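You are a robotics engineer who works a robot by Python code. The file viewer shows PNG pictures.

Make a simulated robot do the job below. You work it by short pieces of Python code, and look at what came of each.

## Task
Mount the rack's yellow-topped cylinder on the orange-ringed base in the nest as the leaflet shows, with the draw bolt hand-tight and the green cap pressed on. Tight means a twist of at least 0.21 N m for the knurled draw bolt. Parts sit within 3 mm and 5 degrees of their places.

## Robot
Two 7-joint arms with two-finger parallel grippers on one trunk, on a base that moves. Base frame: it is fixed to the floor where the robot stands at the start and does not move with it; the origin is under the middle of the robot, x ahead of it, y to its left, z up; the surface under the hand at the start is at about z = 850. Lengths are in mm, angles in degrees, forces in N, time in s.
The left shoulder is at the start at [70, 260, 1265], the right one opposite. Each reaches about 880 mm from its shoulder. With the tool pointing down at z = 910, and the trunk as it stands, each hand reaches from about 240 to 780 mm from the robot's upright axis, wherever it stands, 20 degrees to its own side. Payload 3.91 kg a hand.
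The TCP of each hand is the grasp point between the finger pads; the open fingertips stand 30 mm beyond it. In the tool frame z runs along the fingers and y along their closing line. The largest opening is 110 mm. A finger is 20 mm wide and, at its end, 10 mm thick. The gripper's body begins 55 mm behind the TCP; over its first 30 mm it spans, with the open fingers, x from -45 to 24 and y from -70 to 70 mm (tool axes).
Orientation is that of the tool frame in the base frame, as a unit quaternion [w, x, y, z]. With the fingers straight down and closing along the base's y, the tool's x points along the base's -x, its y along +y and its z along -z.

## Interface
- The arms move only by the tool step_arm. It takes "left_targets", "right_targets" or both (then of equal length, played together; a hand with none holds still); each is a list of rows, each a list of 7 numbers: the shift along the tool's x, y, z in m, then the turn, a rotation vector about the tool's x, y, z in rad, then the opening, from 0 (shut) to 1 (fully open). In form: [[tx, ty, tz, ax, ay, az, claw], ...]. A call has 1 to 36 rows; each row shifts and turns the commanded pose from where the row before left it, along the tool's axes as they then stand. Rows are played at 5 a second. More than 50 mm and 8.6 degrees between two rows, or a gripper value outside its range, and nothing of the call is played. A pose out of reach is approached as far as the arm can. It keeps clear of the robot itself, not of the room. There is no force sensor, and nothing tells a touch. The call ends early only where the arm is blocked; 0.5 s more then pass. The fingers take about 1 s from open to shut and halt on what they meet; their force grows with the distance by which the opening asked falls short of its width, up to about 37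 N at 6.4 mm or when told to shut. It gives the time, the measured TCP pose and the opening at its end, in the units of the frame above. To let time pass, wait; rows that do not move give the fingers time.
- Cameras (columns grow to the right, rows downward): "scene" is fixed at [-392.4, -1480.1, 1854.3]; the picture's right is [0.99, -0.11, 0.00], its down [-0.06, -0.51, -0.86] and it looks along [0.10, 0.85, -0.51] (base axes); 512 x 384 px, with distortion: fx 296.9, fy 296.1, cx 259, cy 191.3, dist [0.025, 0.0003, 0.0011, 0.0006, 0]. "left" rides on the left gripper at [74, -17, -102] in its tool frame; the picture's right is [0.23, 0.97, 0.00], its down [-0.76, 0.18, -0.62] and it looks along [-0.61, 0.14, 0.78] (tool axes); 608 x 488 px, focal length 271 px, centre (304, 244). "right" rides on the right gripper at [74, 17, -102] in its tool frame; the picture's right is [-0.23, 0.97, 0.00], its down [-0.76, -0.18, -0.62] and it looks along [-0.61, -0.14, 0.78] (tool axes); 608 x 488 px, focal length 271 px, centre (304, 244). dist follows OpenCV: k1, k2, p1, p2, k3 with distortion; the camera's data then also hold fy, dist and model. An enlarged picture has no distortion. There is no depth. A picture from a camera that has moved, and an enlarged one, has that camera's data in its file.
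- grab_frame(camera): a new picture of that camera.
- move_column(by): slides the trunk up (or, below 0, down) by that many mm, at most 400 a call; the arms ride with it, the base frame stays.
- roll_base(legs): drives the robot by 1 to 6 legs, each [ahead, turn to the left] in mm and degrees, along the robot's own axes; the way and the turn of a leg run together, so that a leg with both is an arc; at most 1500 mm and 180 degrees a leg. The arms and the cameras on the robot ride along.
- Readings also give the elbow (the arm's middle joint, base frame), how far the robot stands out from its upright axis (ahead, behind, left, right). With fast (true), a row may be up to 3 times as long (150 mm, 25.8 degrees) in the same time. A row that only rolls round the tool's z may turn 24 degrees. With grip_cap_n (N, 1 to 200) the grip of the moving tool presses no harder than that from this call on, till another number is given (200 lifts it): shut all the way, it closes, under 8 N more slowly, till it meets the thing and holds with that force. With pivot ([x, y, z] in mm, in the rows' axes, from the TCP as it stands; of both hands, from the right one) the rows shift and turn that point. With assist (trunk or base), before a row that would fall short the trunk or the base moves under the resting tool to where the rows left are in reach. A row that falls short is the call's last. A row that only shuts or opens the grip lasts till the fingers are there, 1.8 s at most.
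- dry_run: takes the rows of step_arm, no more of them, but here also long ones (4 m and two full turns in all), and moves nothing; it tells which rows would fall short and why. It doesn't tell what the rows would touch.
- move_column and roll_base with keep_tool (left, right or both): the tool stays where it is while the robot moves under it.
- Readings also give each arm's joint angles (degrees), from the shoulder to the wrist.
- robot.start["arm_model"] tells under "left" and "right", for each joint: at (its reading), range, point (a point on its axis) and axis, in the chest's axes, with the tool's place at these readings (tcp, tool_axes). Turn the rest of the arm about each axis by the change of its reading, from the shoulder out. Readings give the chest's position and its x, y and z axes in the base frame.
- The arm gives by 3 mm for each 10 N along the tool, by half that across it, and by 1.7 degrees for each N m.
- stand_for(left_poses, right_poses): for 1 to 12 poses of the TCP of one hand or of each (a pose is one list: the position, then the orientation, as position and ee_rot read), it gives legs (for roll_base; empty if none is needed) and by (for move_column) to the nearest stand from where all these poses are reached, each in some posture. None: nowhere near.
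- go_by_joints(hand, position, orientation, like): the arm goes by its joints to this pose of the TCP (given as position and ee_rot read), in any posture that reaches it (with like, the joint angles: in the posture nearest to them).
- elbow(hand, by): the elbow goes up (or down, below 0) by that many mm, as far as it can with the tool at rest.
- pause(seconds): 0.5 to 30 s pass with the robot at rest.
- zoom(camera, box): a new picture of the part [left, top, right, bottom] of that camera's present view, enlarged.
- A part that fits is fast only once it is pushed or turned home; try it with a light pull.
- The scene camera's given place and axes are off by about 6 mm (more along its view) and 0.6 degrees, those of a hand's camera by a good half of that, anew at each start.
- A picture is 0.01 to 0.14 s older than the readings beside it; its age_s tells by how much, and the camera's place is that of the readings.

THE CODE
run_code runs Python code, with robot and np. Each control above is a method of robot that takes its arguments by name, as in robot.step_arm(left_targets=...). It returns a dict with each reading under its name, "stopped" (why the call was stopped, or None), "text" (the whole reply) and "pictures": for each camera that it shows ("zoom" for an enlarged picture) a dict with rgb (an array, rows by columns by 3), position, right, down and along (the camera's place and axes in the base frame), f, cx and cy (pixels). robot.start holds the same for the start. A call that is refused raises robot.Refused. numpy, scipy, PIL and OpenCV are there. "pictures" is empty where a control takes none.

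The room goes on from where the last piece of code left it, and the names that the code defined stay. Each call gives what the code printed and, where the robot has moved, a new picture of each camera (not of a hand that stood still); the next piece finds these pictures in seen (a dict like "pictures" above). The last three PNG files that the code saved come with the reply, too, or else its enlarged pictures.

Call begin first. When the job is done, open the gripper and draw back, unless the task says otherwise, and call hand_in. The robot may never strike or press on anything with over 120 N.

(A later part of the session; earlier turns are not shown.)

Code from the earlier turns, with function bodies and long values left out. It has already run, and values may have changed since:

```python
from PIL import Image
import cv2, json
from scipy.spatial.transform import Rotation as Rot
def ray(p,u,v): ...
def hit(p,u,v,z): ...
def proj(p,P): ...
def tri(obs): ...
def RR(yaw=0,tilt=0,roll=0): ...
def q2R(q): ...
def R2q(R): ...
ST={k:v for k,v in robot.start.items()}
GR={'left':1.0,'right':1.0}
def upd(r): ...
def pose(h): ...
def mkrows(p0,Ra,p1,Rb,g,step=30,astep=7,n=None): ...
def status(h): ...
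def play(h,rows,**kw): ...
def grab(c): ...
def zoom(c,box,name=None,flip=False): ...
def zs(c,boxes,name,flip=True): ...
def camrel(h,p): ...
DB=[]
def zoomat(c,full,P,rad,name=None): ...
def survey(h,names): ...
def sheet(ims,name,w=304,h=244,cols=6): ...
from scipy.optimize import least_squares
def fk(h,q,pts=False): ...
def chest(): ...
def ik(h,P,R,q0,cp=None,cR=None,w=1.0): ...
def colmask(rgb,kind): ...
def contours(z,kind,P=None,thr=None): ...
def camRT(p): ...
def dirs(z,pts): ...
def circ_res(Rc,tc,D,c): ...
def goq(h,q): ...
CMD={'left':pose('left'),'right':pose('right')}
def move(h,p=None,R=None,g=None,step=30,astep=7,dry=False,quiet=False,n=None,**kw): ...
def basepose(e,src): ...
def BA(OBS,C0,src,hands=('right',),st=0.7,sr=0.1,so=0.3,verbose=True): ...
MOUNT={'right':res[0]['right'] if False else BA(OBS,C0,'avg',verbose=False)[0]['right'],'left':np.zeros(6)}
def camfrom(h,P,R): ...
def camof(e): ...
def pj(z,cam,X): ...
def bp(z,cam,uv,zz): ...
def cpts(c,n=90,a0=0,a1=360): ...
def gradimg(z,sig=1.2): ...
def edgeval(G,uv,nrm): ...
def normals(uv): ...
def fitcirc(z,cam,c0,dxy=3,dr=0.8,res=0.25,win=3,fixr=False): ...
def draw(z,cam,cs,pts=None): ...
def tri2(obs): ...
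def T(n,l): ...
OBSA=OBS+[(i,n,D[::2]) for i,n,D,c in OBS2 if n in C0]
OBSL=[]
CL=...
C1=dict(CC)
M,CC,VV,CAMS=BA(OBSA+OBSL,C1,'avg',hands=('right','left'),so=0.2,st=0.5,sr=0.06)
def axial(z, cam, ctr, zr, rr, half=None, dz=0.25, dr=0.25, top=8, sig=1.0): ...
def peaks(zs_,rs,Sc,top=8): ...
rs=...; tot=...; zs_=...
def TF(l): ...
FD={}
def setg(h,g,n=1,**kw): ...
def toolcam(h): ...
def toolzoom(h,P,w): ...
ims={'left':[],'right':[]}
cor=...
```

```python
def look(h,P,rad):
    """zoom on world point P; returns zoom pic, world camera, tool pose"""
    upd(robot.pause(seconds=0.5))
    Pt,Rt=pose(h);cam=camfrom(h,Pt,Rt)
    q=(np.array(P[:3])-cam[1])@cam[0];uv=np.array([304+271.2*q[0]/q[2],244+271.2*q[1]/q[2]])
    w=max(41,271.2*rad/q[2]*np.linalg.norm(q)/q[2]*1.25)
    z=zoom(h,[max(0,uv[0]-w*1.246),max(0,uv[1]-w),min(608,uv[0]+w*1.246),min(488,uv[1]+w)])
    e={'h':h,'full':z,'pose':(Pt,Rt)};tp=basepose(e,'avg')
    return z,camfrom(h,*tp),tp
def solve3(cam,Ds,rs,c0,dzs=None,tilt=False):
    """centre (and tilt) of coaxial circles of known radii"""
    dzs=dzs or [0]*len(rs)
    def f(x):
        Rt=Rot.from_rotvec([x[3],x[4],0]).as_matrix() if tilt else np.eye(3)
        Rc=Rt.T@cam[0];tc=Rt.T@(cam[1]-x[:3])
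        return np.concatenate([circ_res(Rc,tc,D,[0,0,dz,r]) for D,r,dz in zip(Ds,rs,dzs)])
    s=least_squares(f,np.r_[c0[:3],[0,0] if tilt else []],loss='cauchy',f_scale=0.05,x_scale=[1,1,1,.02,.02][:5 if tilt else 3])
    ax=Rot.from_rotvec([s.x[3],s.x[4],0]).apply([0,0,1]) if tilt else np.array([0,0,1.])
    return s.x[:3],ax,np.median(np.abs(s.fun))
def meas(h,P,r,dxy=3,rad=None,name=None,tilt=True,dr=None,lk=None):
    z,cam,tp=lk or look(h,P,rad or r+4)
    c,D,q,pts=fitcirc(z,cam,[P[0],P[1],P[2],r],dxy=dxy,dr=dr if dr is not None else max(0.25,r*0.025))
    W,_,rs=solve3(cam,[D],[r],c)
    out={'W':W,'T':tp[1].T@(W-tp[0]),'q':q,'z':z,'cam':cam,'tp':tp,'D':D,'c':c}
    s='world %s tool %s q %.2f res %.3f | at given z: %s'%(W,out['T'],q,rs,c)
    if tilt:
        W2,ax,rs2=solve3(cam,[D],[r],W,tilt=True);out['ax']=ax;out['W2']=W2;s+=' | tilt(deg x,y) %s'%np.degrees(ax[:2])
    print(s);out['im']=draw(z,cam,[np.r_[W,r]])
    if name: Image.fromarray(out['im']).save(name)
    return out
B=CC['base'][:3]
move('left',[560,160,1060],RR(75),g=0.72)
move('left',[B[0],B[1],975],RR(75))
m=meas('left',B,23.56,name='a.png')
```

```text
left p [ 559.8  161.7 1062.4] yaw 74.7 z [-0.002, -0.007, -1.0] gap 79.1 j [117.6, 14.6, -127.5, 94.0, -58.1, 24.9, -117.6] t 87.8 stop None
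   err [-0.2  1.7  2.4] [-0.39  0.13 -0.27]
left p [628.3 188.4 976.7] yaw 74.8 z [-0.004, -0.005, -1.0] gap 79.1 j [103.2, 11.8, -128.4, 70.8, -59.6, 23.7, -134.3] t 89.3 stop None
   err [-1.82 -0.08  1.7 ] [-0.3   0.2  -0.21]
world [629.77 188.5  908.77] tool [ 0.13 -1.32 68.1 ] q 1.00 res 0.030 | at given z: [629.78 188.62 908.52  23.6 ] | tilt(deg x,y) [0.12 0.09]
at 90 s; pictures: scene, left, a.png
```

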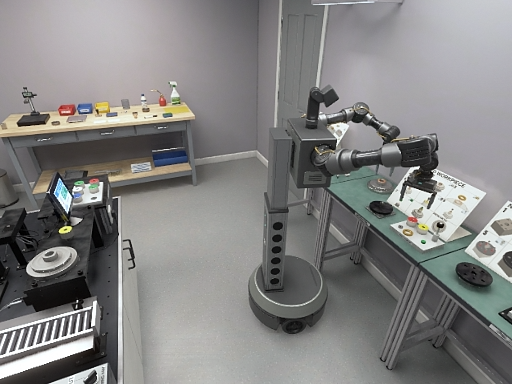

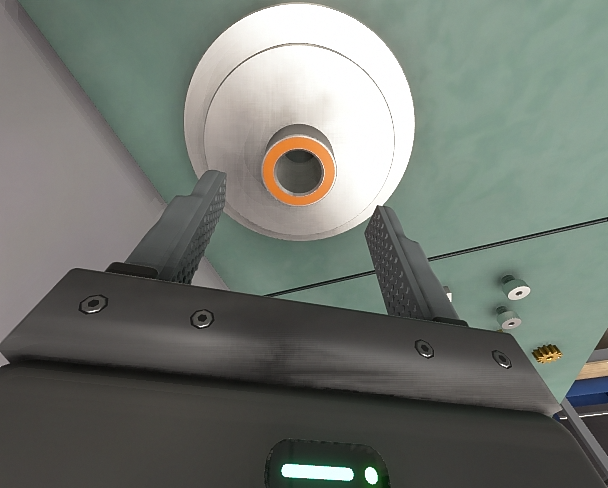

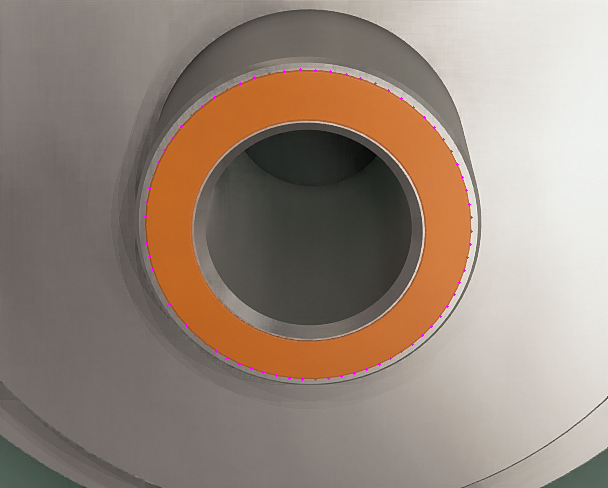

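```python
def rel(h,d,**kw): return move(h,CMD[h][0]+np.array(d,float),**kw)
def align(h,m,want,**kw):
    d=m['tp'][1]@(m['T']-np.array(want,float)); print('shift',d); return rel(h,d,**kw)
align('left',m,[0.3,0,25],step=15)
m=meas('left',m['W'],23.56)
align('left',m,[0.3,0,9.5],step=8)
m=meas('left',m['W'],23.56,name='a.png')
```

```text
shift [  1.17  -0.3  -43.11]
left p [632.3 189.9 933.8] yaw 74.7 z [-0.002, -0.007, -1.0] gap 79.1 j [97.2, 11.5, -126.3, 66.5, -59.9, 20.1, -137.2] t 90.9 stop None
   err [1.   1.72 1.91] [-0.39  0.13 -0.27]
world [630.71 189.05 909.79] tool [ 1.61  0.83 24.46] q 1.00 res 0.032 | at given z: [630.73 189.65 908.77  23.75] | tilt(deg x,y) [0.05 0.26]
shift [ -1.17  -1.1  -14.95]
left p [630.5 188.8 918.4] yaw 74.8 z [-0.002, -0.007, -1.0] gap 79.1 j [95.8, 11.2, -126.6, 66.0, -58.9, 19.2, -137.0] t 92.3 stop None
   err [0.38 1.72 1.46] [-0.39  0.13 -0.21]
world [630.61 189.44 908.94] tool [-0.73 -0.53 10.22] q 1.00 res 0.034 | at given z: [630.58 188.87 909.79  23.38] | tilt(deg x,y) [0.09 0.19]
at 93 s; pictures: scene, left, a.png
```

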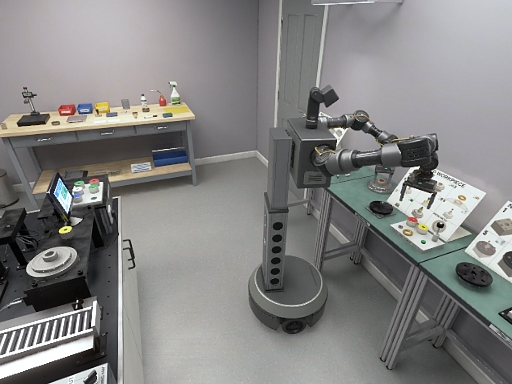

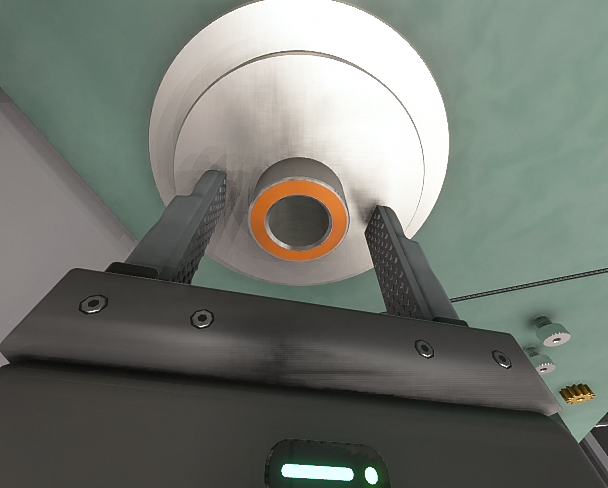

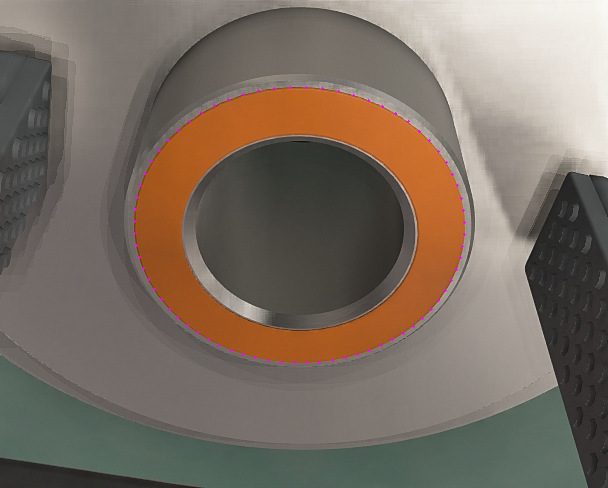

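```python
align('left',m,[0.0,-0.1,9.3])
m=meas('left',m['W'],23.56)
setg('left',0.52);setg('left',0.0,2);status('left')
m=meas('left',m['W'],23.56)
rel('left',[0,0,20],step=4)
m=meas('left',m['W']+[0,0,15],23.56,dxy=5,dr=1.0,name='a.png')
```

```text
shift [ 0.6   0.58 -0.93]
left p [631.5 189.9 918.5] yaw 74.8 z [-0.002, -0.007, -1.0] gap 79.1 j [95.6, 11.1, -126.7, 65.5, -58.8, 19.4, -137.3] t 93.4 stop None
   err [0.77 2.24 2.49] [-0.39  0.13 -0.21]
world [630.75 189.29 909.18] tool [0.39 0.42 9.12] q 0.98 res 0.033 | at given z: [630.75 189.45 908.94  23.61] | tilt(deg x,y) [0.12 0.25]
left p [630.7 188.7 917.2] yaw 74.8 z [-0.002, -0.007, -1.0] gap 49.3 j [95.6, 11.1, -126.7, 65.6, -58.8, 19.3, -137.2] t 95.6 stop None
world [630.59 188.97 908.85] tool [0.01 0.23 8.57] q 1.00 res 0.034 | at given z: [630.58 188.75 909.18  23.49] | tilt(deg x,y) [0.13 0.21]
left p [630.  188.8 936.8] yaw 74.9 z [0.002, 0.001, -1.0] gap 0.0 j [97.8, 11.6, -126.1, 67.4, -60.3, 19.6, -136.5] t 98.2 stop None
   err [-0.73  1.14  0.79] [ 0.07 -0.09 -0.11]
world [630.93 180.57 928.72] tool [ 7.69 -2.31  9.72] q 0.18 res 0.022 | at given z: [631.15 183.57 923.85  24.61] | tilt(deg x,y) [0.27 1.19]
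at 99 s; pictures: scene, left, a.png
```

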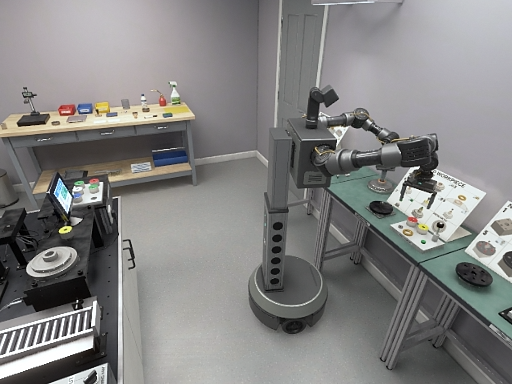

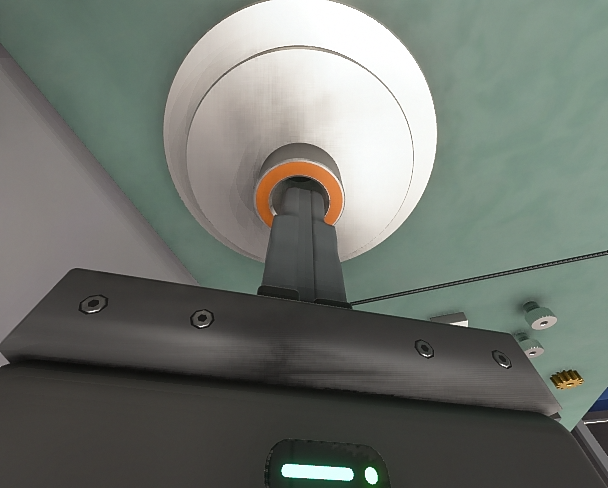

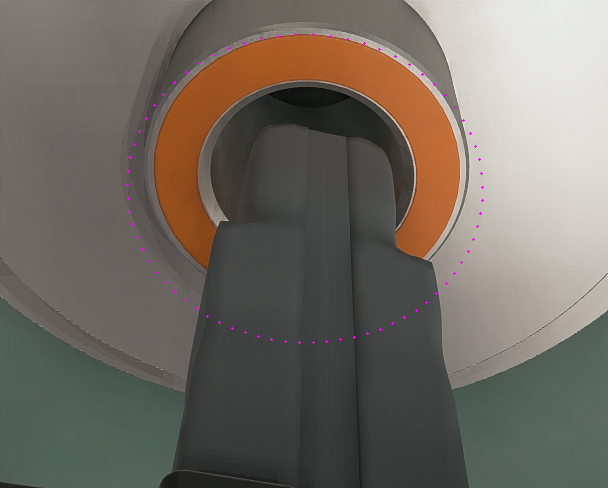

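```python
rel('left',[0,0,8])
setg('left',0.72,2)
m=meas('left',[630.6,189,909],23.56,dxy=5,name='a.png')
print(robot.step_arm.__doc__)
```

```text
left p [631.1 188.  946.5] yaw 74.7 z [0.003, -0.0, -1.0] gap 0.0 j [98.7, 11.7, -125.8, 67.9, -60.9, 20.0, -136.4] t 99.3 stop None
   err [0.37 0.34 2.49] [-0.02 -0.16 -0.27]
world [632.2  188.22 909.63] tool [ 0.16 -0.14 36.88] q 1.00 res 0.031 | at given z: [632.22 188.56 909.    23.67] | tilt(deg x,y) [0.14 0.04]
None
at 101 s; pictures: scene, left, a.png
```

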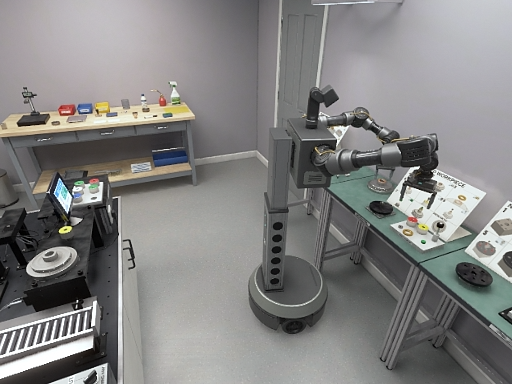

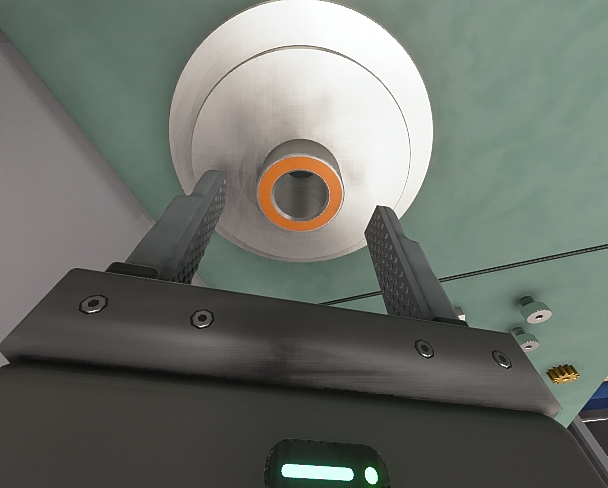

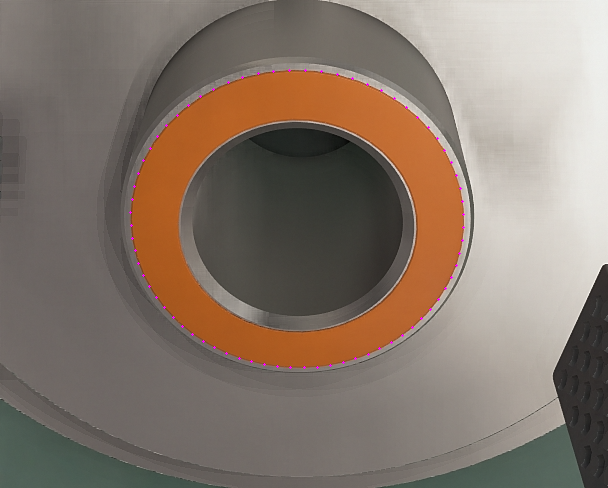

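```python
align('left',m,[0.0,0,15],step=10)
m=meas('left',m['W'],23.56)
align('left',m,[0.1,0,6.0],step=5)
m=meas('left',m['W'],23.56)
setg('left',0.52);setg('left',0.0,2,grip_cap_n=200);status('left')
m=meas('left',m['W'],23.56)
for k in range(3):
    rel('left',[0,0,2])
    m=meas('left',m['W'],23.56,dxy=2.5,name='a.png'); print('gap',ST['left_finger_gap'],'cmd-meas',CMD['left'][0]-m['tp'][0],ST['chest position'])
```

```text
shift [  0.13  -0.13 -21.88]
left p [630.  189.1 925.2] yaw 74.9 z [0.0, 0.003, -1.0] gap 78.8 j [96.3, 11.1, -126.5, 66.2, -59.4, 19.2, -136.8] t 102.0 stop None
   err [-0.86  1.57  3.06] [ 0.16 -0.02 -0.11]
world [631.41 189.29 909.34] tool [ 0.13 -0.63 14.7 ] q 1.00 res 0.030 | at given z: [631.4  189.1  909.63  23.5 ] | tilt(deg x,y) [0.17 0.17]
shift [ 0.6  -0.17 -8.7 ]
left p [631.5 187.9 914.6] yaw 74.9 z [0.0, 0.0, -1.0] gap 78.8 j [95.3, 10.8, -126.8, 65.2, -58.7, 19.0, -137.1] t 103.4 stop None
   err [0.04 0.54 1.16] [ 0.    0.   -0.11]
world [631.75 188.82 909.46] tool [ 0.15 -0.02  5.82] q 0.98 res 0.037 | at given z: [631.75 188.9  909.34  23.58] | tilt(deg x,y) [0.19 0.23]
left p [631.4 188.7 916.2] yaw 74.9 z [0.0, 0.0, -1.0] gap 49.3 j [95.4, 10.7, -126.8, 65.1, -58.9, 19.1, -137.1] t 105.6 stop None
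world [631.09 188.1  909.01] tool [0.12 0.22 6.77] q 0.99 res 0.036 | at given z: [631.08 187.78 909.46  23.46] | tilt(deg x,y) [0.24 0.16]
left p [631.4 188.7 916.2] yaw 75.0 z [0.0, 0.003, -1.0] gap 49.3 j [95.4, 10.8, -126.8, 65.4, -58.9, 18.9, -136.9] t 106.7 stop None
   err [-0.06  1.34  0.76] [ 0.16 -0.02  0.05]
world [631.15 188.09 909.02] tool [0.12 0.19 6.85] q 0.99 res 0.033 | at given z: [631.15 188.1  909.01  23.56] | tilt(deg x,y) [0.2  0.24]
gap 49.3 cmd-meas [ 0.11 -0.77 -0.43] [0.6, 0.9, 1265.8]
left p [631.4 188.8 916.3] yaw 75.0 z [0.002, 0.004, -1.0] gap 49.3 j [95.6, 11.0, -126.6, 65.8, -59.0, 18.7, -136.6] t 107.6 stop None
   err [-0.06  1.44 -1.14] [ 0.23 -0.11  0.05]
world [631.12 188.37 909.02] tool [0.15 0.19 7.  ] q 1.00 res 0.039 | at given z: [631.12 188.37 909.02  23.56] | tilt(deg x,y) [0.16 0.24]
gap 49.3 cmd-meas [ 0.12 -1.08  1.42] [1.2, -0.6, 1265.9]
left p [631.6 189.3 916.6] yaw 74.8 z [-0.001, 0.002, -1.0] gap 49.2 j [95.5, 10.9, -126.7, 65.6, -58.9, 18.9, -136.9] t 108.5 stop None
   err [ 0.14  1.94 -2.84] [ 0.09  0.07 -0.21]
world [632.08 189.21 909.6 ] tool [0.18 0.2  7.12] q 1.00 res 0.036 | at given z: [632.11 189.61 909.02  23.69] | tilt(deg x,y) [0.18 0.2 ]
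gap 49.2 cmd-meas [-0.86 -1.95  2.72] [1.6, -0.4, 1265.9]
at 109 s; pictures: scene, left, a.png
```

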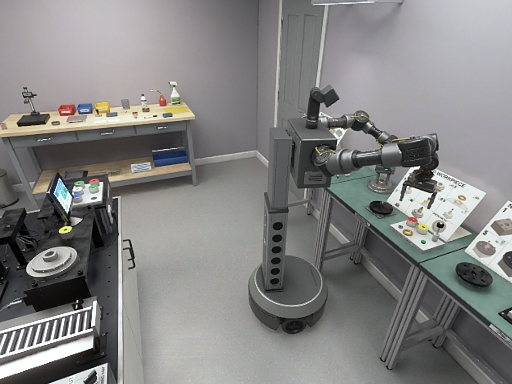

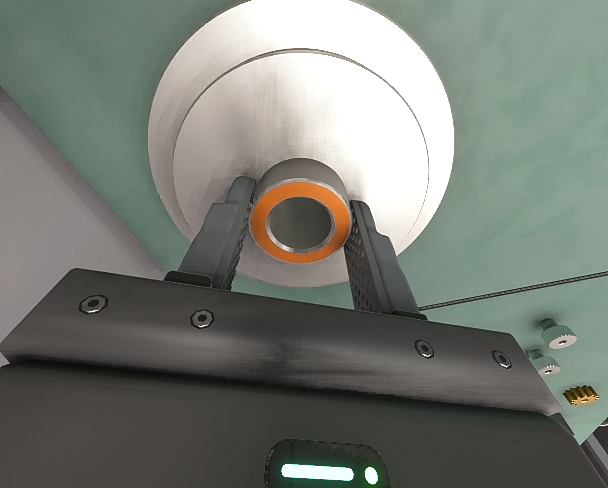

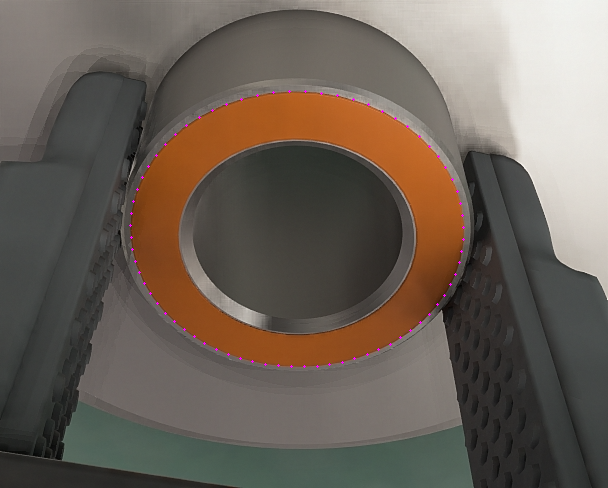

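```python
for k in range(4):
    rel('left',[0,0,1.5],quiet=True)
    m=meas('left',m['W'],23.56,dxy=2.5,name='a.png'); print('   gap',ST['left_finger_gap'],'cmd-meas',CMD['left'][0]-m['tp'][0],ST['time_s'])
    if m['T'][2]>10: break
```

```text
world [633.11 188.68 910.03] tool [0.2  0.2  7.12] q 1.00 res 0.033 | at given z: [633.13 188.98 909.6   23.65] | tilt(deg x,y) [0.17 0.09]
   gap 49.2 cmd-meas [-1.9  -1.44  3.79] 109.8
world [632.59 188.11 910.55] tool [0.18 0.21 7.15] q 1.00 res 0.033 | at given z: [632.61 188.48 910.03  23.67] | tilt(deg x,y) [0.19 0.08]
   gap 49.2 cmd-meas [-1.39 -0.84  4.74] 110.8
world [632.78 188.36 912.72] tool [0.2  0.19 7.12] q 0.98 res 0.031 | at given z: [632.86 189.87 910.55  24.03] | tilt(deg x,y) [0.17 0.18]
   gap 49.2 cmd-meas [-1.56 -1.11  4.1 ] 111.9
world [633.51 189.44 913.26] tool [0.22 0.2  7.09] q 1.00 res 0.035 | at given z: [633.53 189.82 912.72  23.68] | tilt(deg x,y) [0.17 0.13]
   gap 49.2 cmd-meas [-2.3  -2.21  5.09] 113.0
at 113 s; pictures: scene, left, a.png
```

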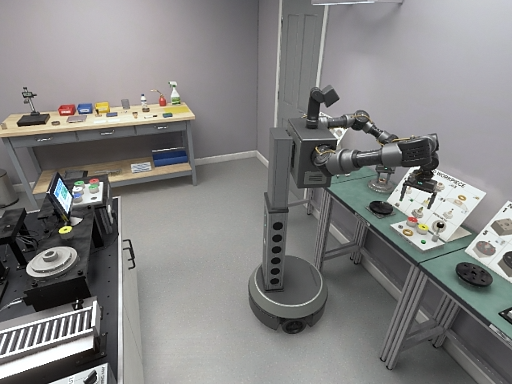

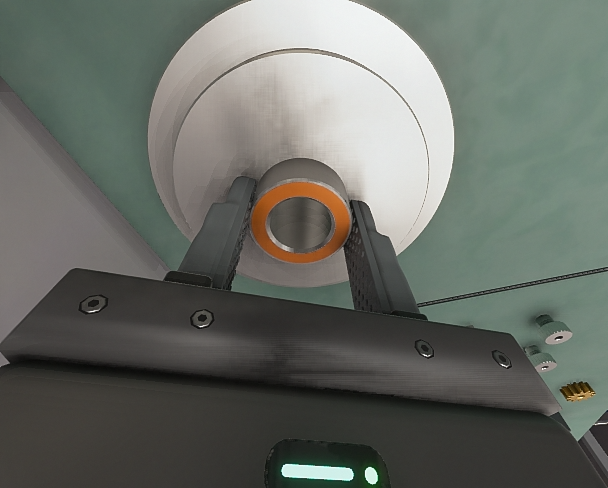

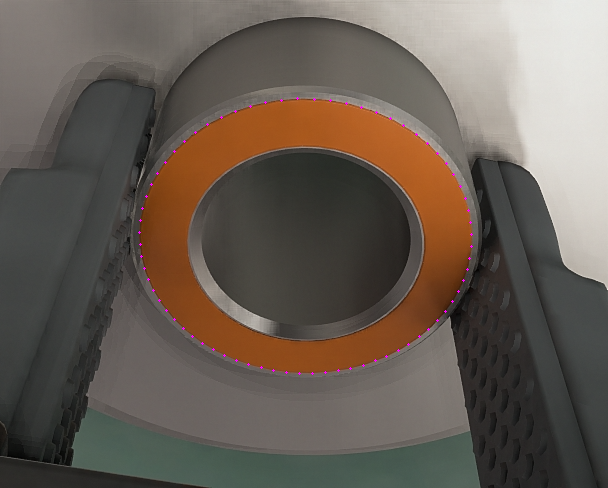

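```python
z0=None
def move_soft(h,d):
    p0,Ra=CMD[h];p=p0+np.array(d,float)
    r=play(h,mkrows(p0,Ra,p,Ra,GR[h],step=1.5));CMD[h]=(p,Ra);return r
for k in range(12):
    r=move_soft('left',[0,0,-2 if k>1 else -3])
    m=meas('left',m['W'],23.56,dxy=2.5,name='a.png',tilt=False); d=CMD['left'][0]-m['tp'][0]
    print('   gap',ST['left_finger_gap'],'cmd-meas',d,ST['time_s'])
    if m['T'][2]<5.8 or d[2]<-14 or r['stopped']: break
```

```text
world [632.33 189.19 911.04] tool [0.19 0.21 7.14] q 1.00 res 0.032 | at given z: [632.25 187.65 913.26  23.07]
   gap 49.2 cmd-meas [-1.12 -1.92  4.25] 114.2
world [633.41 188.84 908.98] tool [0.18 0.19 7.22] q 0.99 res 0.034 | at given z: [633.33 187.4  911.04  23.11]
   gap 49.2 cmd-meas [-2.17 -1.58  3.23] 115.5
world [633.39 189.02 909.43] tool [0.2  0.18 7.47] q 1.00 res 0.035 | at given z: [633.4  189.34 908.98  23.66]
   gap 49.1 cmd-meas [-2.15 -1.76  0.54] 116.6
world [633.31 188.98 909.37] tool [0.16 0.19 7.65] q 1.00 res 0.038 | at given z: [633.31 188.94 909.43  23.55]
   gap 49.1 cmd-meas [-2.06 -1.69 -1.58] 117.7
world [633.34 188.96 909.39] tool [0.17 0.18 7.6 ] q 0.99 res 0.033 | at given z: [633.34 188.97 909.37  23.56]
   gap 49.1 cmd-meas [-2.09 -1.67 -3.55] 118.8
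world [632.36 189.33 909.18] tool [0.12 0.19 7.57] q 1.00 res 0.036 | at given z: [632.35 189.18 909.39  23.51]
   gap 48.9 cmd-meas [-1.1  -1.99 -5.32] 119.9
world [632.4  189.29 909.15] tool [0.07 0.18 7.58] q 0.99 res 0.034 | at given z: [632.4  189.26 909.18  23.55]
   gap 48.9 cmd-meas [-1.1  -1.91 -7.29] 121.0
world [632.39 189.25 909.2 ] tool [0.11 0.16 7.45] q 0.99 res 0.035 | at given z: [632.39 189.28 909.15  23.57]
   gap 48.9 cmd-meas [-1.09 -1.89 -9.21] 122.2
world [632.38 189.28 909.2 ] tool [0.08 0.17 7.45] q 0.99 res 0.036 | at given z: [632.38 189.29 909.2   23.56]
   gap 48.9 cmd-meas [ -1.08  -1.9  -11.21] 123.3
world [632.33 189.28 909.23] tool [0.09 0.17 7.43] q 0.99 res 0.035 | at given z: [632.33 189.29 909.2   23.56]
   gap 48.9 cmd-meas [ -1.03  -1.9  -13.21] 124.3
world [632.32 189.31 909.2 ] tool [0.07 0.17 7.41] q 0.99 res 0.035 | at given z: [632.32 189.29 909.23  23.55]
   gap 48.9 cmd-meas [ -1.01  -1.91 -15.17] 125.4
at 125 s; pictures: scene, right, left, a.png
```

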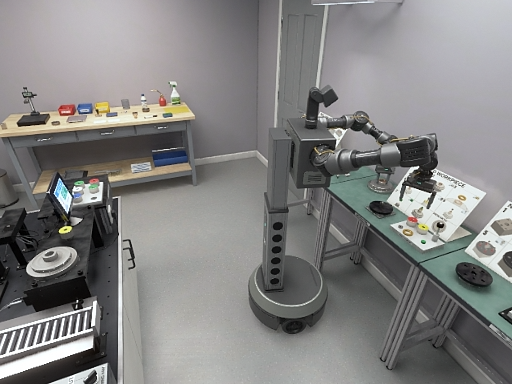

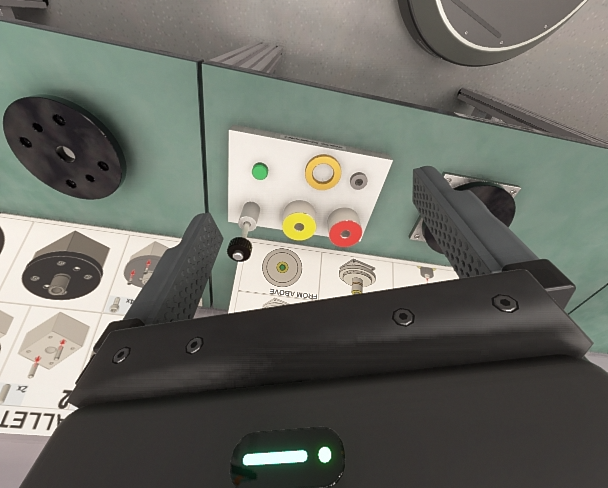

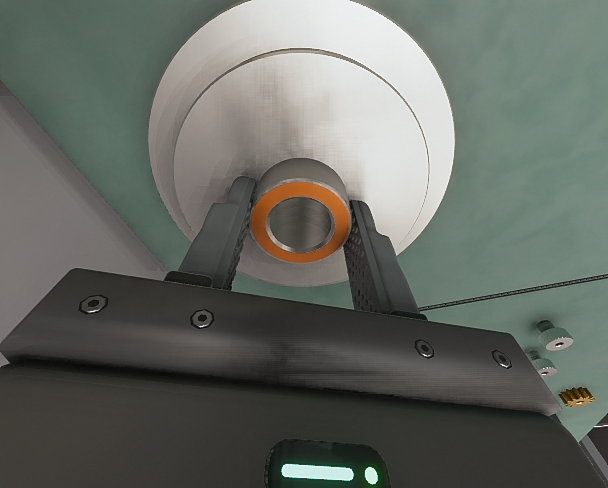

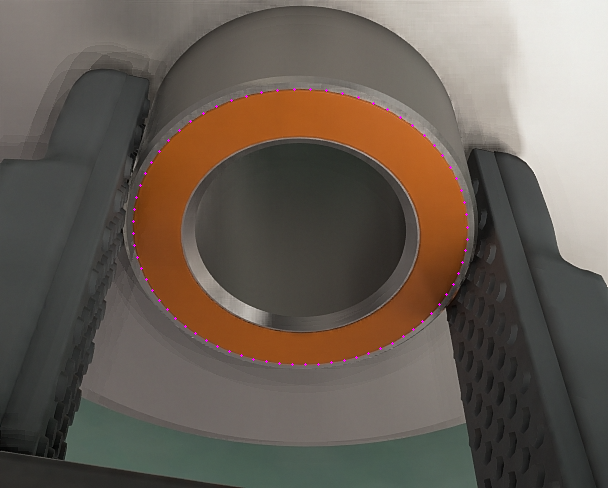

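```python
move_soft('left',[0,0,13])
setg('left',0.56,2)
m=meas('left',m['W'],23.56,tilt=False)
align('left',m,[0.1,0.1,4.3],step=3)
m=meas('left',m['W'],23.56,tilt=False)
setg('left',0.0,3,grip_cap_n=200);status('left')
m=meas('left',m['W'],23.56,tilt=False)
def chk(tag,dz=0):
    global m
    Pt,Rt=pose('left')
    m=meas('left',Pt+Rt@m['T'],23.56,dxy=2.5,name='a.png',tilt=False); d=CMD['left'][0]-m['tp'][0]
    print('   ',tag,'gap',ST['left_finger_gap'],'cmd-meas',d,ST['time_s'])
move_soft('left',[0,0,10]);chk('up')
```

```text
world [632.75 188.98 909.22] tool [-0.73 -0.92  7.5 ] q 0.94 res 0.035 | at given z: [632.75 188.98 909.2   23.56]
shift [ 1.21  0.55 -3.2 ]
left p [631.9 188.  915.3] yaw 75.0 z [-0.001, 0.002, -1.0] gap 61.1 j [95.2, 10.7, -126.9, 64.9, -58.8, 19.0, -137.0] t 129.4 stop None
   err [-0.77  0.09  4.06] [0.09 0.07 0.05]
world [632.78 189.11 909.8 ] tool [-0.74 -0.88  5.56] q 0.98 res 0.035 | at given z: [632.81 189.52 909.22  23.69]
left p [632.1 188.4 914.1] yaw 75.0 z [0.002, 0.001, -1.0] gap 49.1 j [95.2, 10.6, -126.9, 64.8, -58.7, 19.0, -137.1] t 130.9 stop None
world [632.2  189.52 909.44] tool [-0.88  0.16  5.61] q 0.96 res 0.039 | at given z: [632.18 189.26 909.8   23.48]
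world [633.51 190.1  909.69] tool [-0.85  0.19  5.74] q 0.97 res 0.027 | at given z: [633.57 191.38 907.89  23.96]
    up gap 49.0 cmd-meas [-0.8  -1.3   5.83] 133.8
at 134 s; pictures: scene, right, a.png
```

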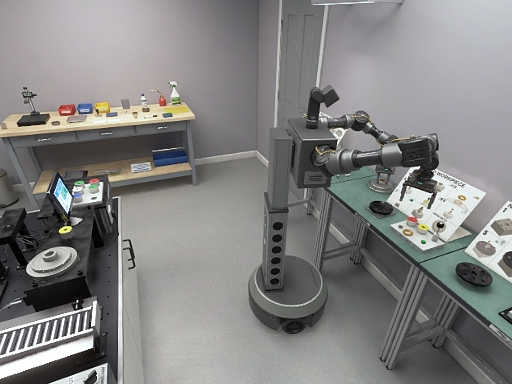

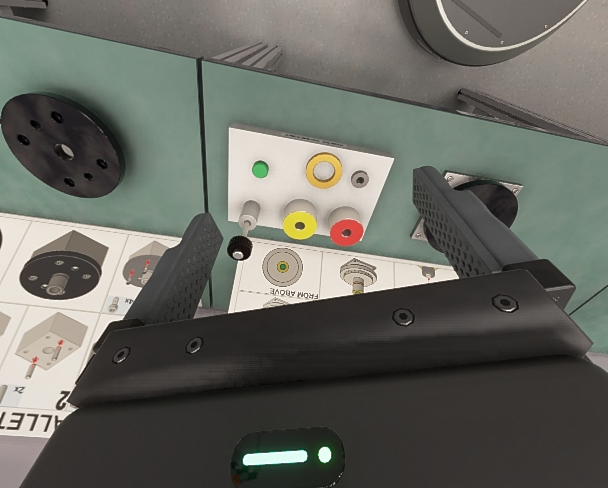

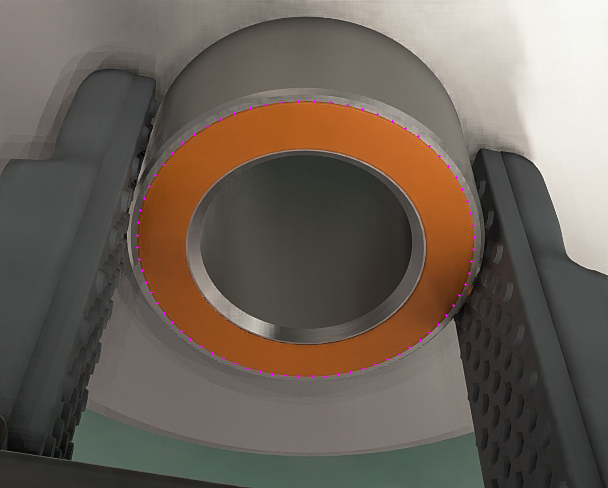

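```python
move_soft('left',[0,0,6]);chk('up')
def rows_d(h,ds):
    R=CMD[h][1];CMD[h]=(CMD[h][0]+np.sum(ds,0),R)
    return [[float(x) for x in R.T@np.array(d,float)/1000]+[0,0,0,float(GR[h])] for d in ds]
play('left',rows_d('left',[[0,0,4],[0,0,-4],[0,0,4],[0,0,-4]]));chk('bob')
play('left',rows_d('left',[[-6,0,0],[-6,0,0],[0,-6,0],[0,-6,0]]));chk('side')
```

```text
world [630.97 189.78 923.55] tool [-0.89  0.21  5.77] q 0.96 res 0.034 | at given z: [630.98 189.99 923.27  23.62]
    up gap 49.0 cmd-meas [ 1.71 -0.95 -2.08] 136.3
world [631.38 189.61 923.66] tool [-0.86  0.2   5.77] q 0.98 res 0.028 | at given z: [631.4  190.06 923.03  23.7 ]
    bob gap 49.0 cmd-meas [ 1.31 -0.79 -2.18] 138.1
world [620.94 178.86 923.01] tool [-0.84  0.2   5.72] q 0.99 res 0.036 | at given z: [620.96 179.26 922.44  23.69]
    side gap 49.0 cmd-meas [-0.25 -2.07 -1.48] 139.8
at 140 s; pictures: scene, left, a.png
```

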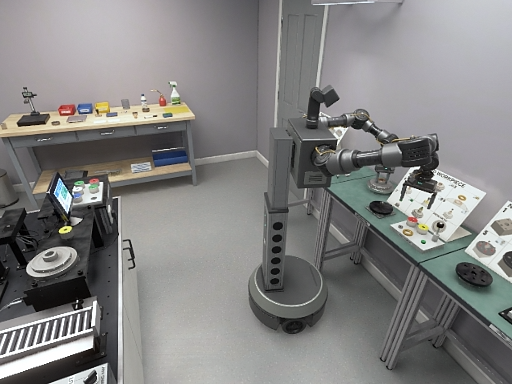

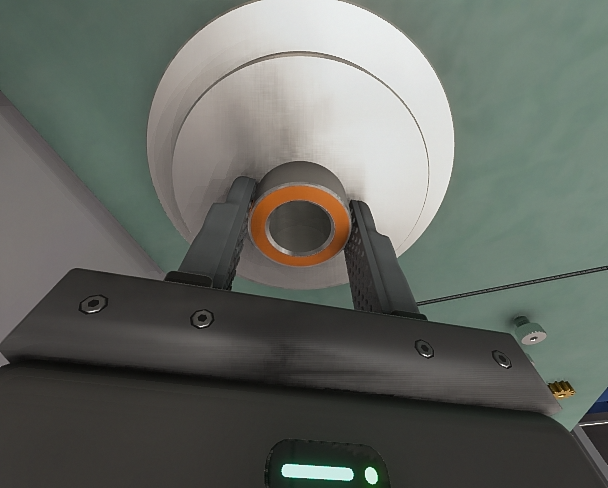

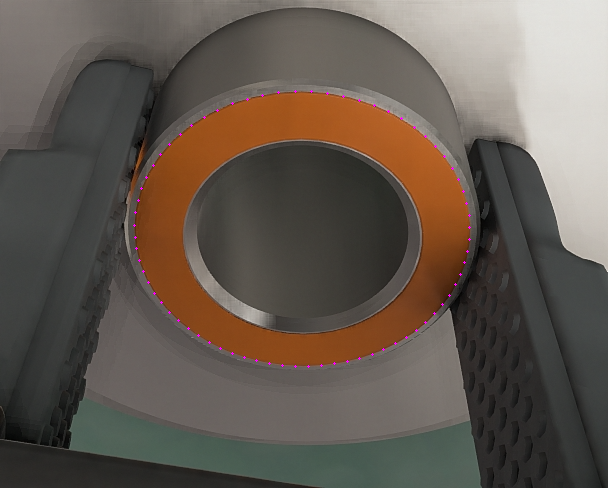

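```python
def smooth(h,p,vmax=6,R=None,**kw):
    """eased straight move, vmax mm per row"""
    p0,Ra=CMD[h];p=np.array(p,float);L=np.linalg.norm(p-p0)
    if L<1e-6: return
    k=3;n=max(1,int(np.ceil(L/vmax)))
    w=np.r_[np.arange(1,k+1)/(k+1),np.ones(max(0,n-k)),np.arange(k,0,-1)/(k+1)] if n>1 else np.array([1.])
    if len(w)>36:
        mid=p0+(p-p0)/2;smooth(h,mid,vmax);return smooth(h,p,vmax)
    r=play(h,rows_d(h,[(p-p0)*x/w.sum() for x in w]),**kw)
    er=pose(h)[0]-p
    if r['stopped'] or np.linalg.norm(er)>14: print('!!!',r['text'][:500],er); raise RuntimeError('short')
    return r
N=CC['nest'][:3].copy()
move('left',[N[0],N[1],990],dry=True)
move('right',[420,-270,1020],RR(66,25),dry=True)
move('right',[420,-270,1020],RR(66,25))
smooth('left',[470,100,CMD['left'][0][2]]);chk('low')
```

```text
every row is in reach
every row is in reach
right p [ 421.8 -269.2 1021. ] yaw 65.8 z [0.175, 0.381, -0.908] gap 109.9 j [112.1, 59.5, -122.1, 133.5, -48.4, -2.9, 94.2] t 142.2 stop None
   err [1.8 0.8 1. ] [-0.3  -0.09 -0.19]
world [470.59 101.08 923.71] tool [-0.81  0.19  5.67] q 0.98 res 0.032 | at given z: [470.59 101.18 923.58  23.59]
    low gap 49.0 cmd-meas [-0.56 -0.23 -2.13] 149.7
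at 150 s; pictures: scene, right, left, a.png
```

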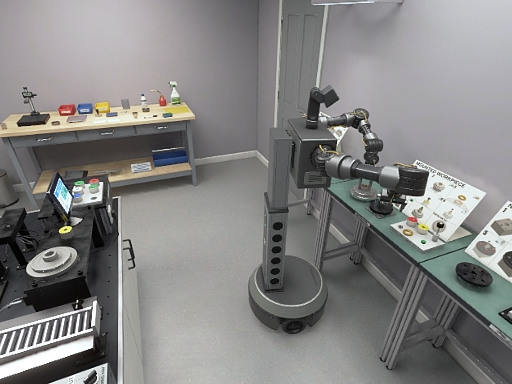

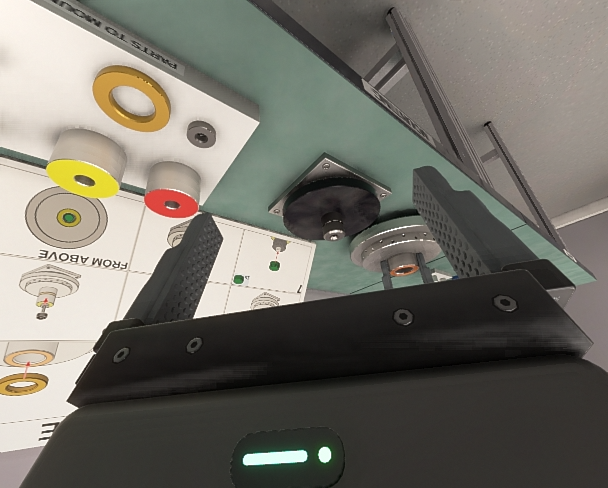

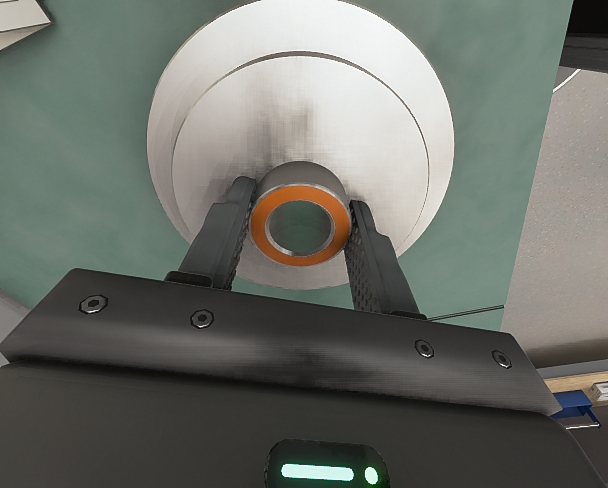

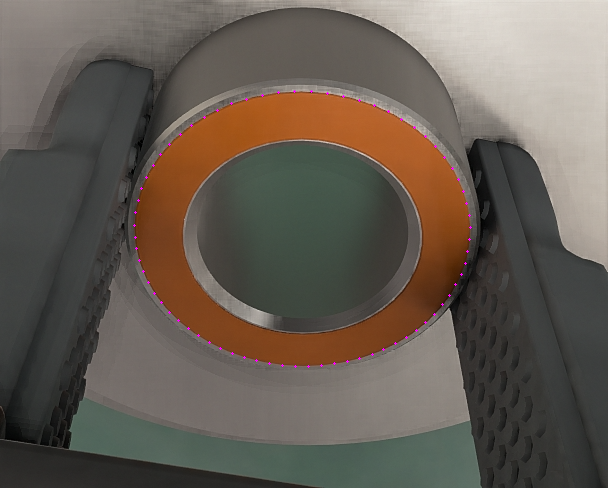

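```python
move('right',[425,-262,1025],RR(66,36))
mp=meas('right',N,12.45,rad=18,name='b.png')
smooth('left',[470,100,CMD['left'][0][2]+62],vmax=3);chk('high')
```

```text
right p [ 427.3 -262.1 1023.9] yaw 65.8 z [0.243, 0.534, -0.81] gap 109.9 j [109.8, 66.3, -122.8, 133.2, -37.8, -2.4, 86.0] t 150.6 stop None
   err [ 2.3 -0.1 -1.1] [-0.14 -0.18 -0.2 ]
world [502.74 -80.72 914.59] tool [-93.29   4.78 204.81] q 0.74 res 0.017 | at given z: [501.71 -82.8  915.67  12.36] | tilt(deg x,y) [-0.01  0.04]
world [471.59 101.3  987.15] tool [-0.85  0.21  5.72] q 0.94 res 0.029 | at given z: [471.61 101.6  986.74  23.65]
    high gap 49.0 cmd-meas [-1.58 -0.41 -3.63] 156.7
at 157 s; pictures: scene, right, left, b.png, a.png
```

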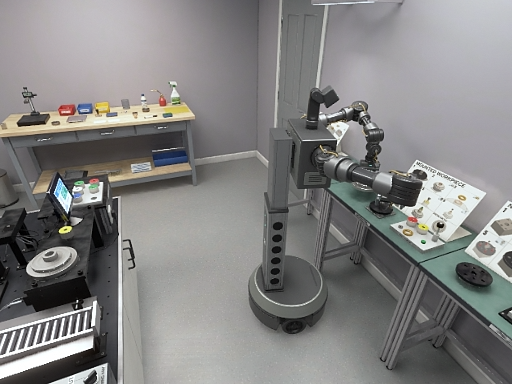

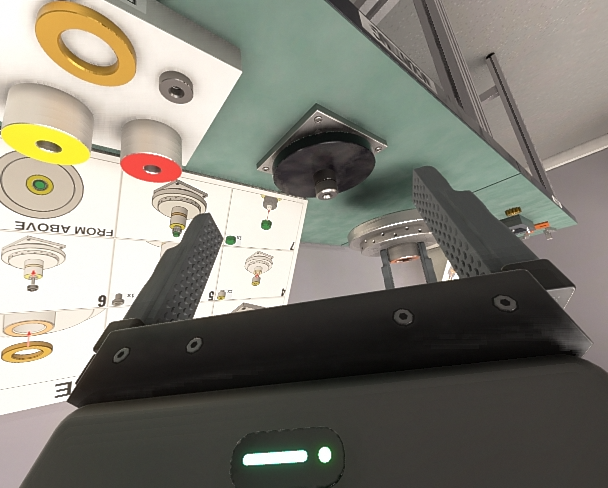

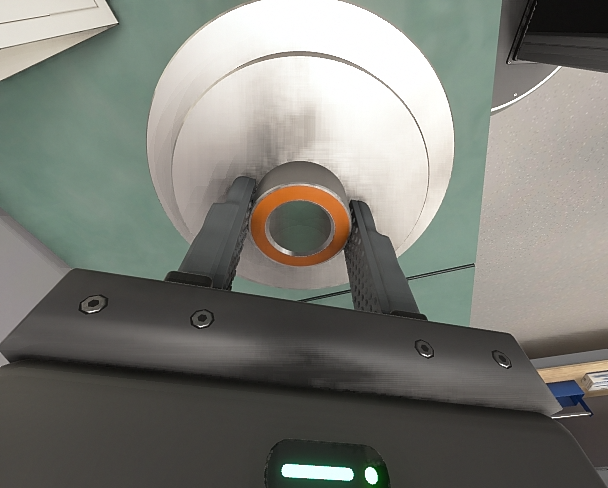

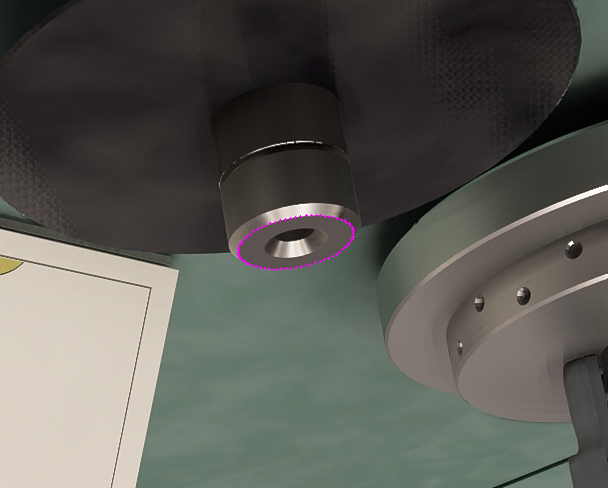

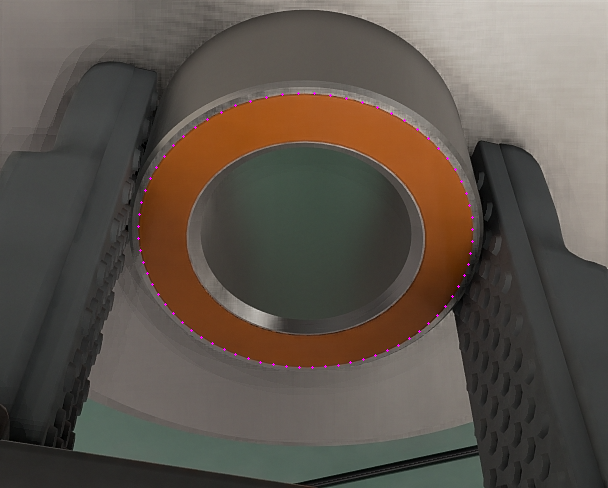

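```python
smooth('left',CMD['left'][0]+np.r_[N[:2]-m['W'][:2],0],vmax=6);chk('over');status('left')
m=meas('left',m['W'],23.56)
z,cam,tp=look('right',[N[0],N[1],935],80)
Image.fromarray(draw(z,cam,[np.r_[m['W'][:2],m['W'][2]-40,86.5],np.r_[m['W'][:2],m['W'][2]-23.5,67.5],np.r_[m['W'],23.56],np.r_[N[:2],884.5,66]])[::-1,::-1]).resize((1216,976)).save('b.png')
```

```text
world [501.73 -85.19 985.06] tool [-0.89  0.21  5.77] q 0.91 res 0.039 | at given z: [501.74 -84.99 984.78  23.62]
    over gap 49.0 cmd-meas [-1.19  3.02 -1.58] 164.6
left p [501.7 -86.3 990.6] yaw 75.1 z [0.0, 0.003, -1.0] gap 49.0 j [101.3, -15.5, -111.8, 73.3, -69.2, 17.3, -105.0] t 164.6 stop None
world [501.71 -85.12 985.05] tool [-0.9   0.22  5.78] q 0.96 res 0.039 | at given z: [501.71 -85.14 985.06  23.56] | tilt(deg x,y) [0.21 0.2 ]
at 166 s; pictures: scene, left, a.png, b.png
```

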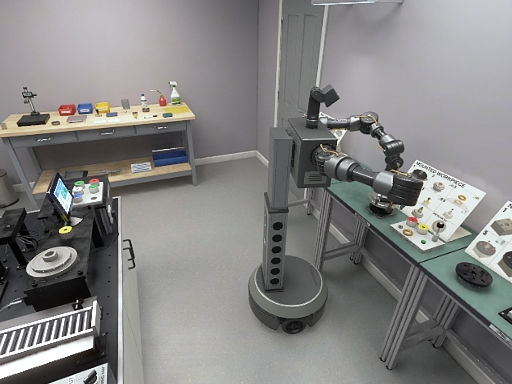

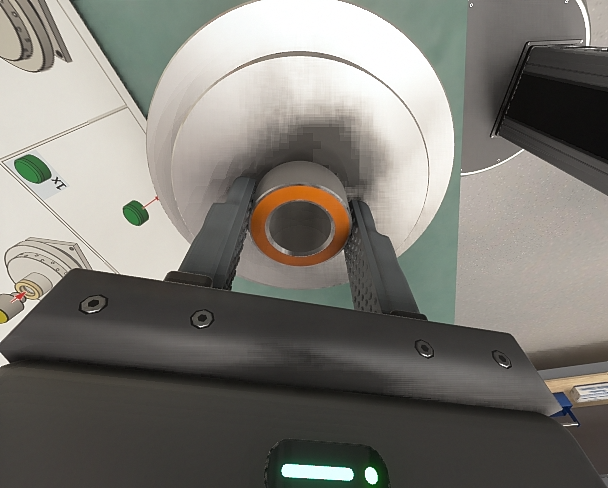

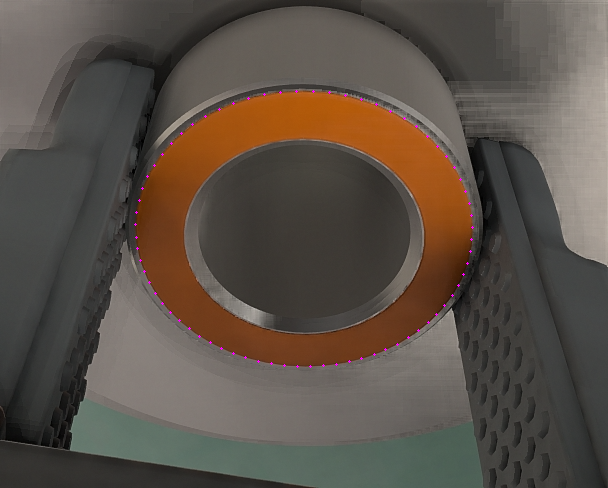

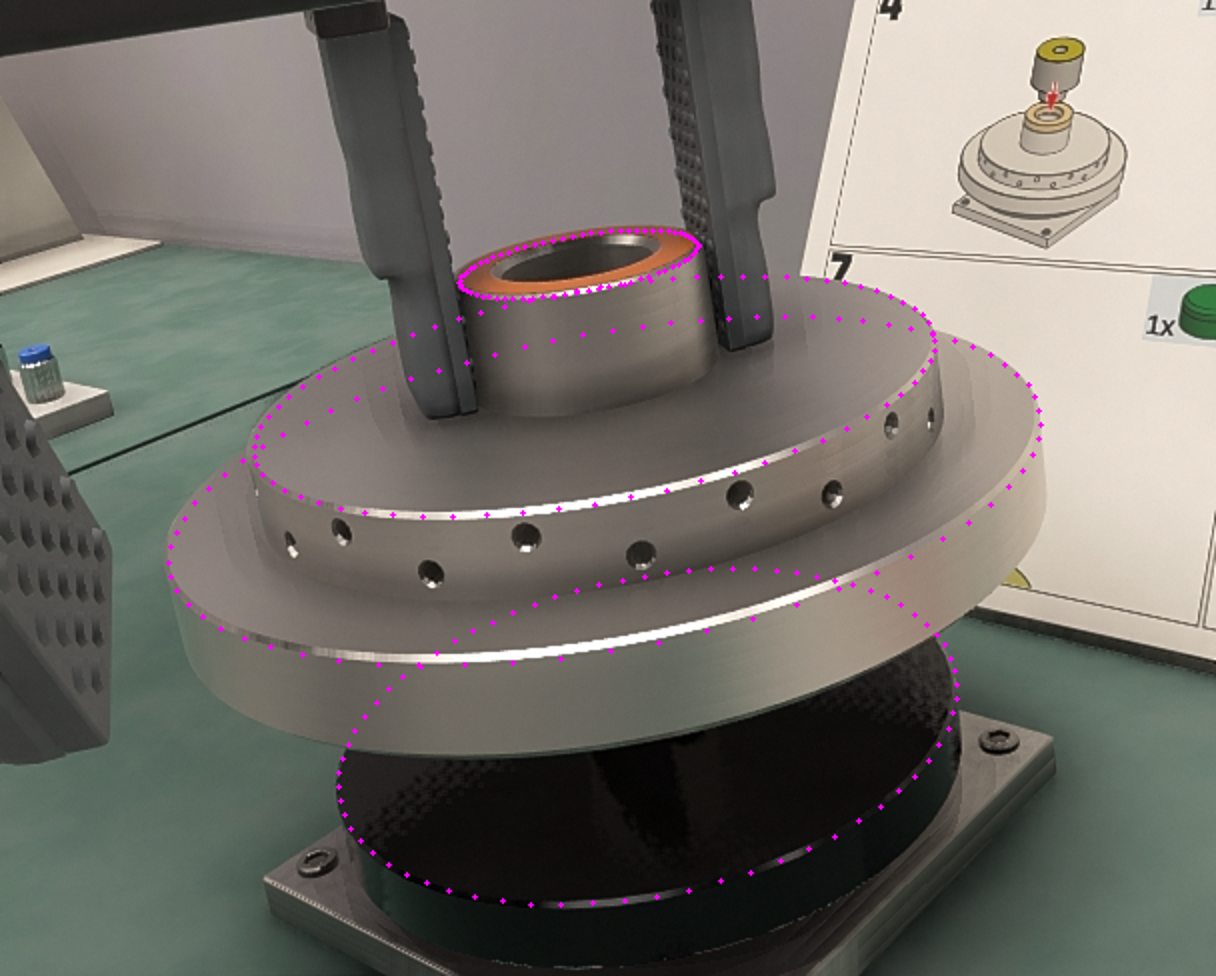

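```python
smooth('left',CMD['left'][0]+np.r_[N[:2]+0.2-m['W'][:2],-9],vmax=2);chk('low')
if np.linalg.norm(N[:2]+0.2-m['W'][:2])>0.8:
    smooth('left',CMD['left'][0]+np.r_[(N[:2]+0.2-m['W'][:2])*0.8,0],vmax=2);chk('low')
def obs_base():
    z,cam,tp=look('right',[N[0],N[1],m['W'][2]-45],80)
    Image.fromarray(draw(z,cam,[np.r_[N[:2],m['W'][2]-40,86.5],np.r_[N[:2],m['W'][2]-23.5,67.5],np.r_[N[:2],m['W'][2],23.56],np.r_[N[:2],884.5,66]])[::-1,::-1]).resize((1216,976)).save('b.png')
obs_base()
```

```text
world [502.4  -80.86 976.33] tool [-0.86  0.2   5.74] q 0.96 res 0.037 | at given z: [502.44 -80.06 975.22  23.81]
    low gap 49.0 cmd-meas [-1.27  2.19 -1.82] 168.0
at 168 s; pictures: scene, left, a.png, b.png
```

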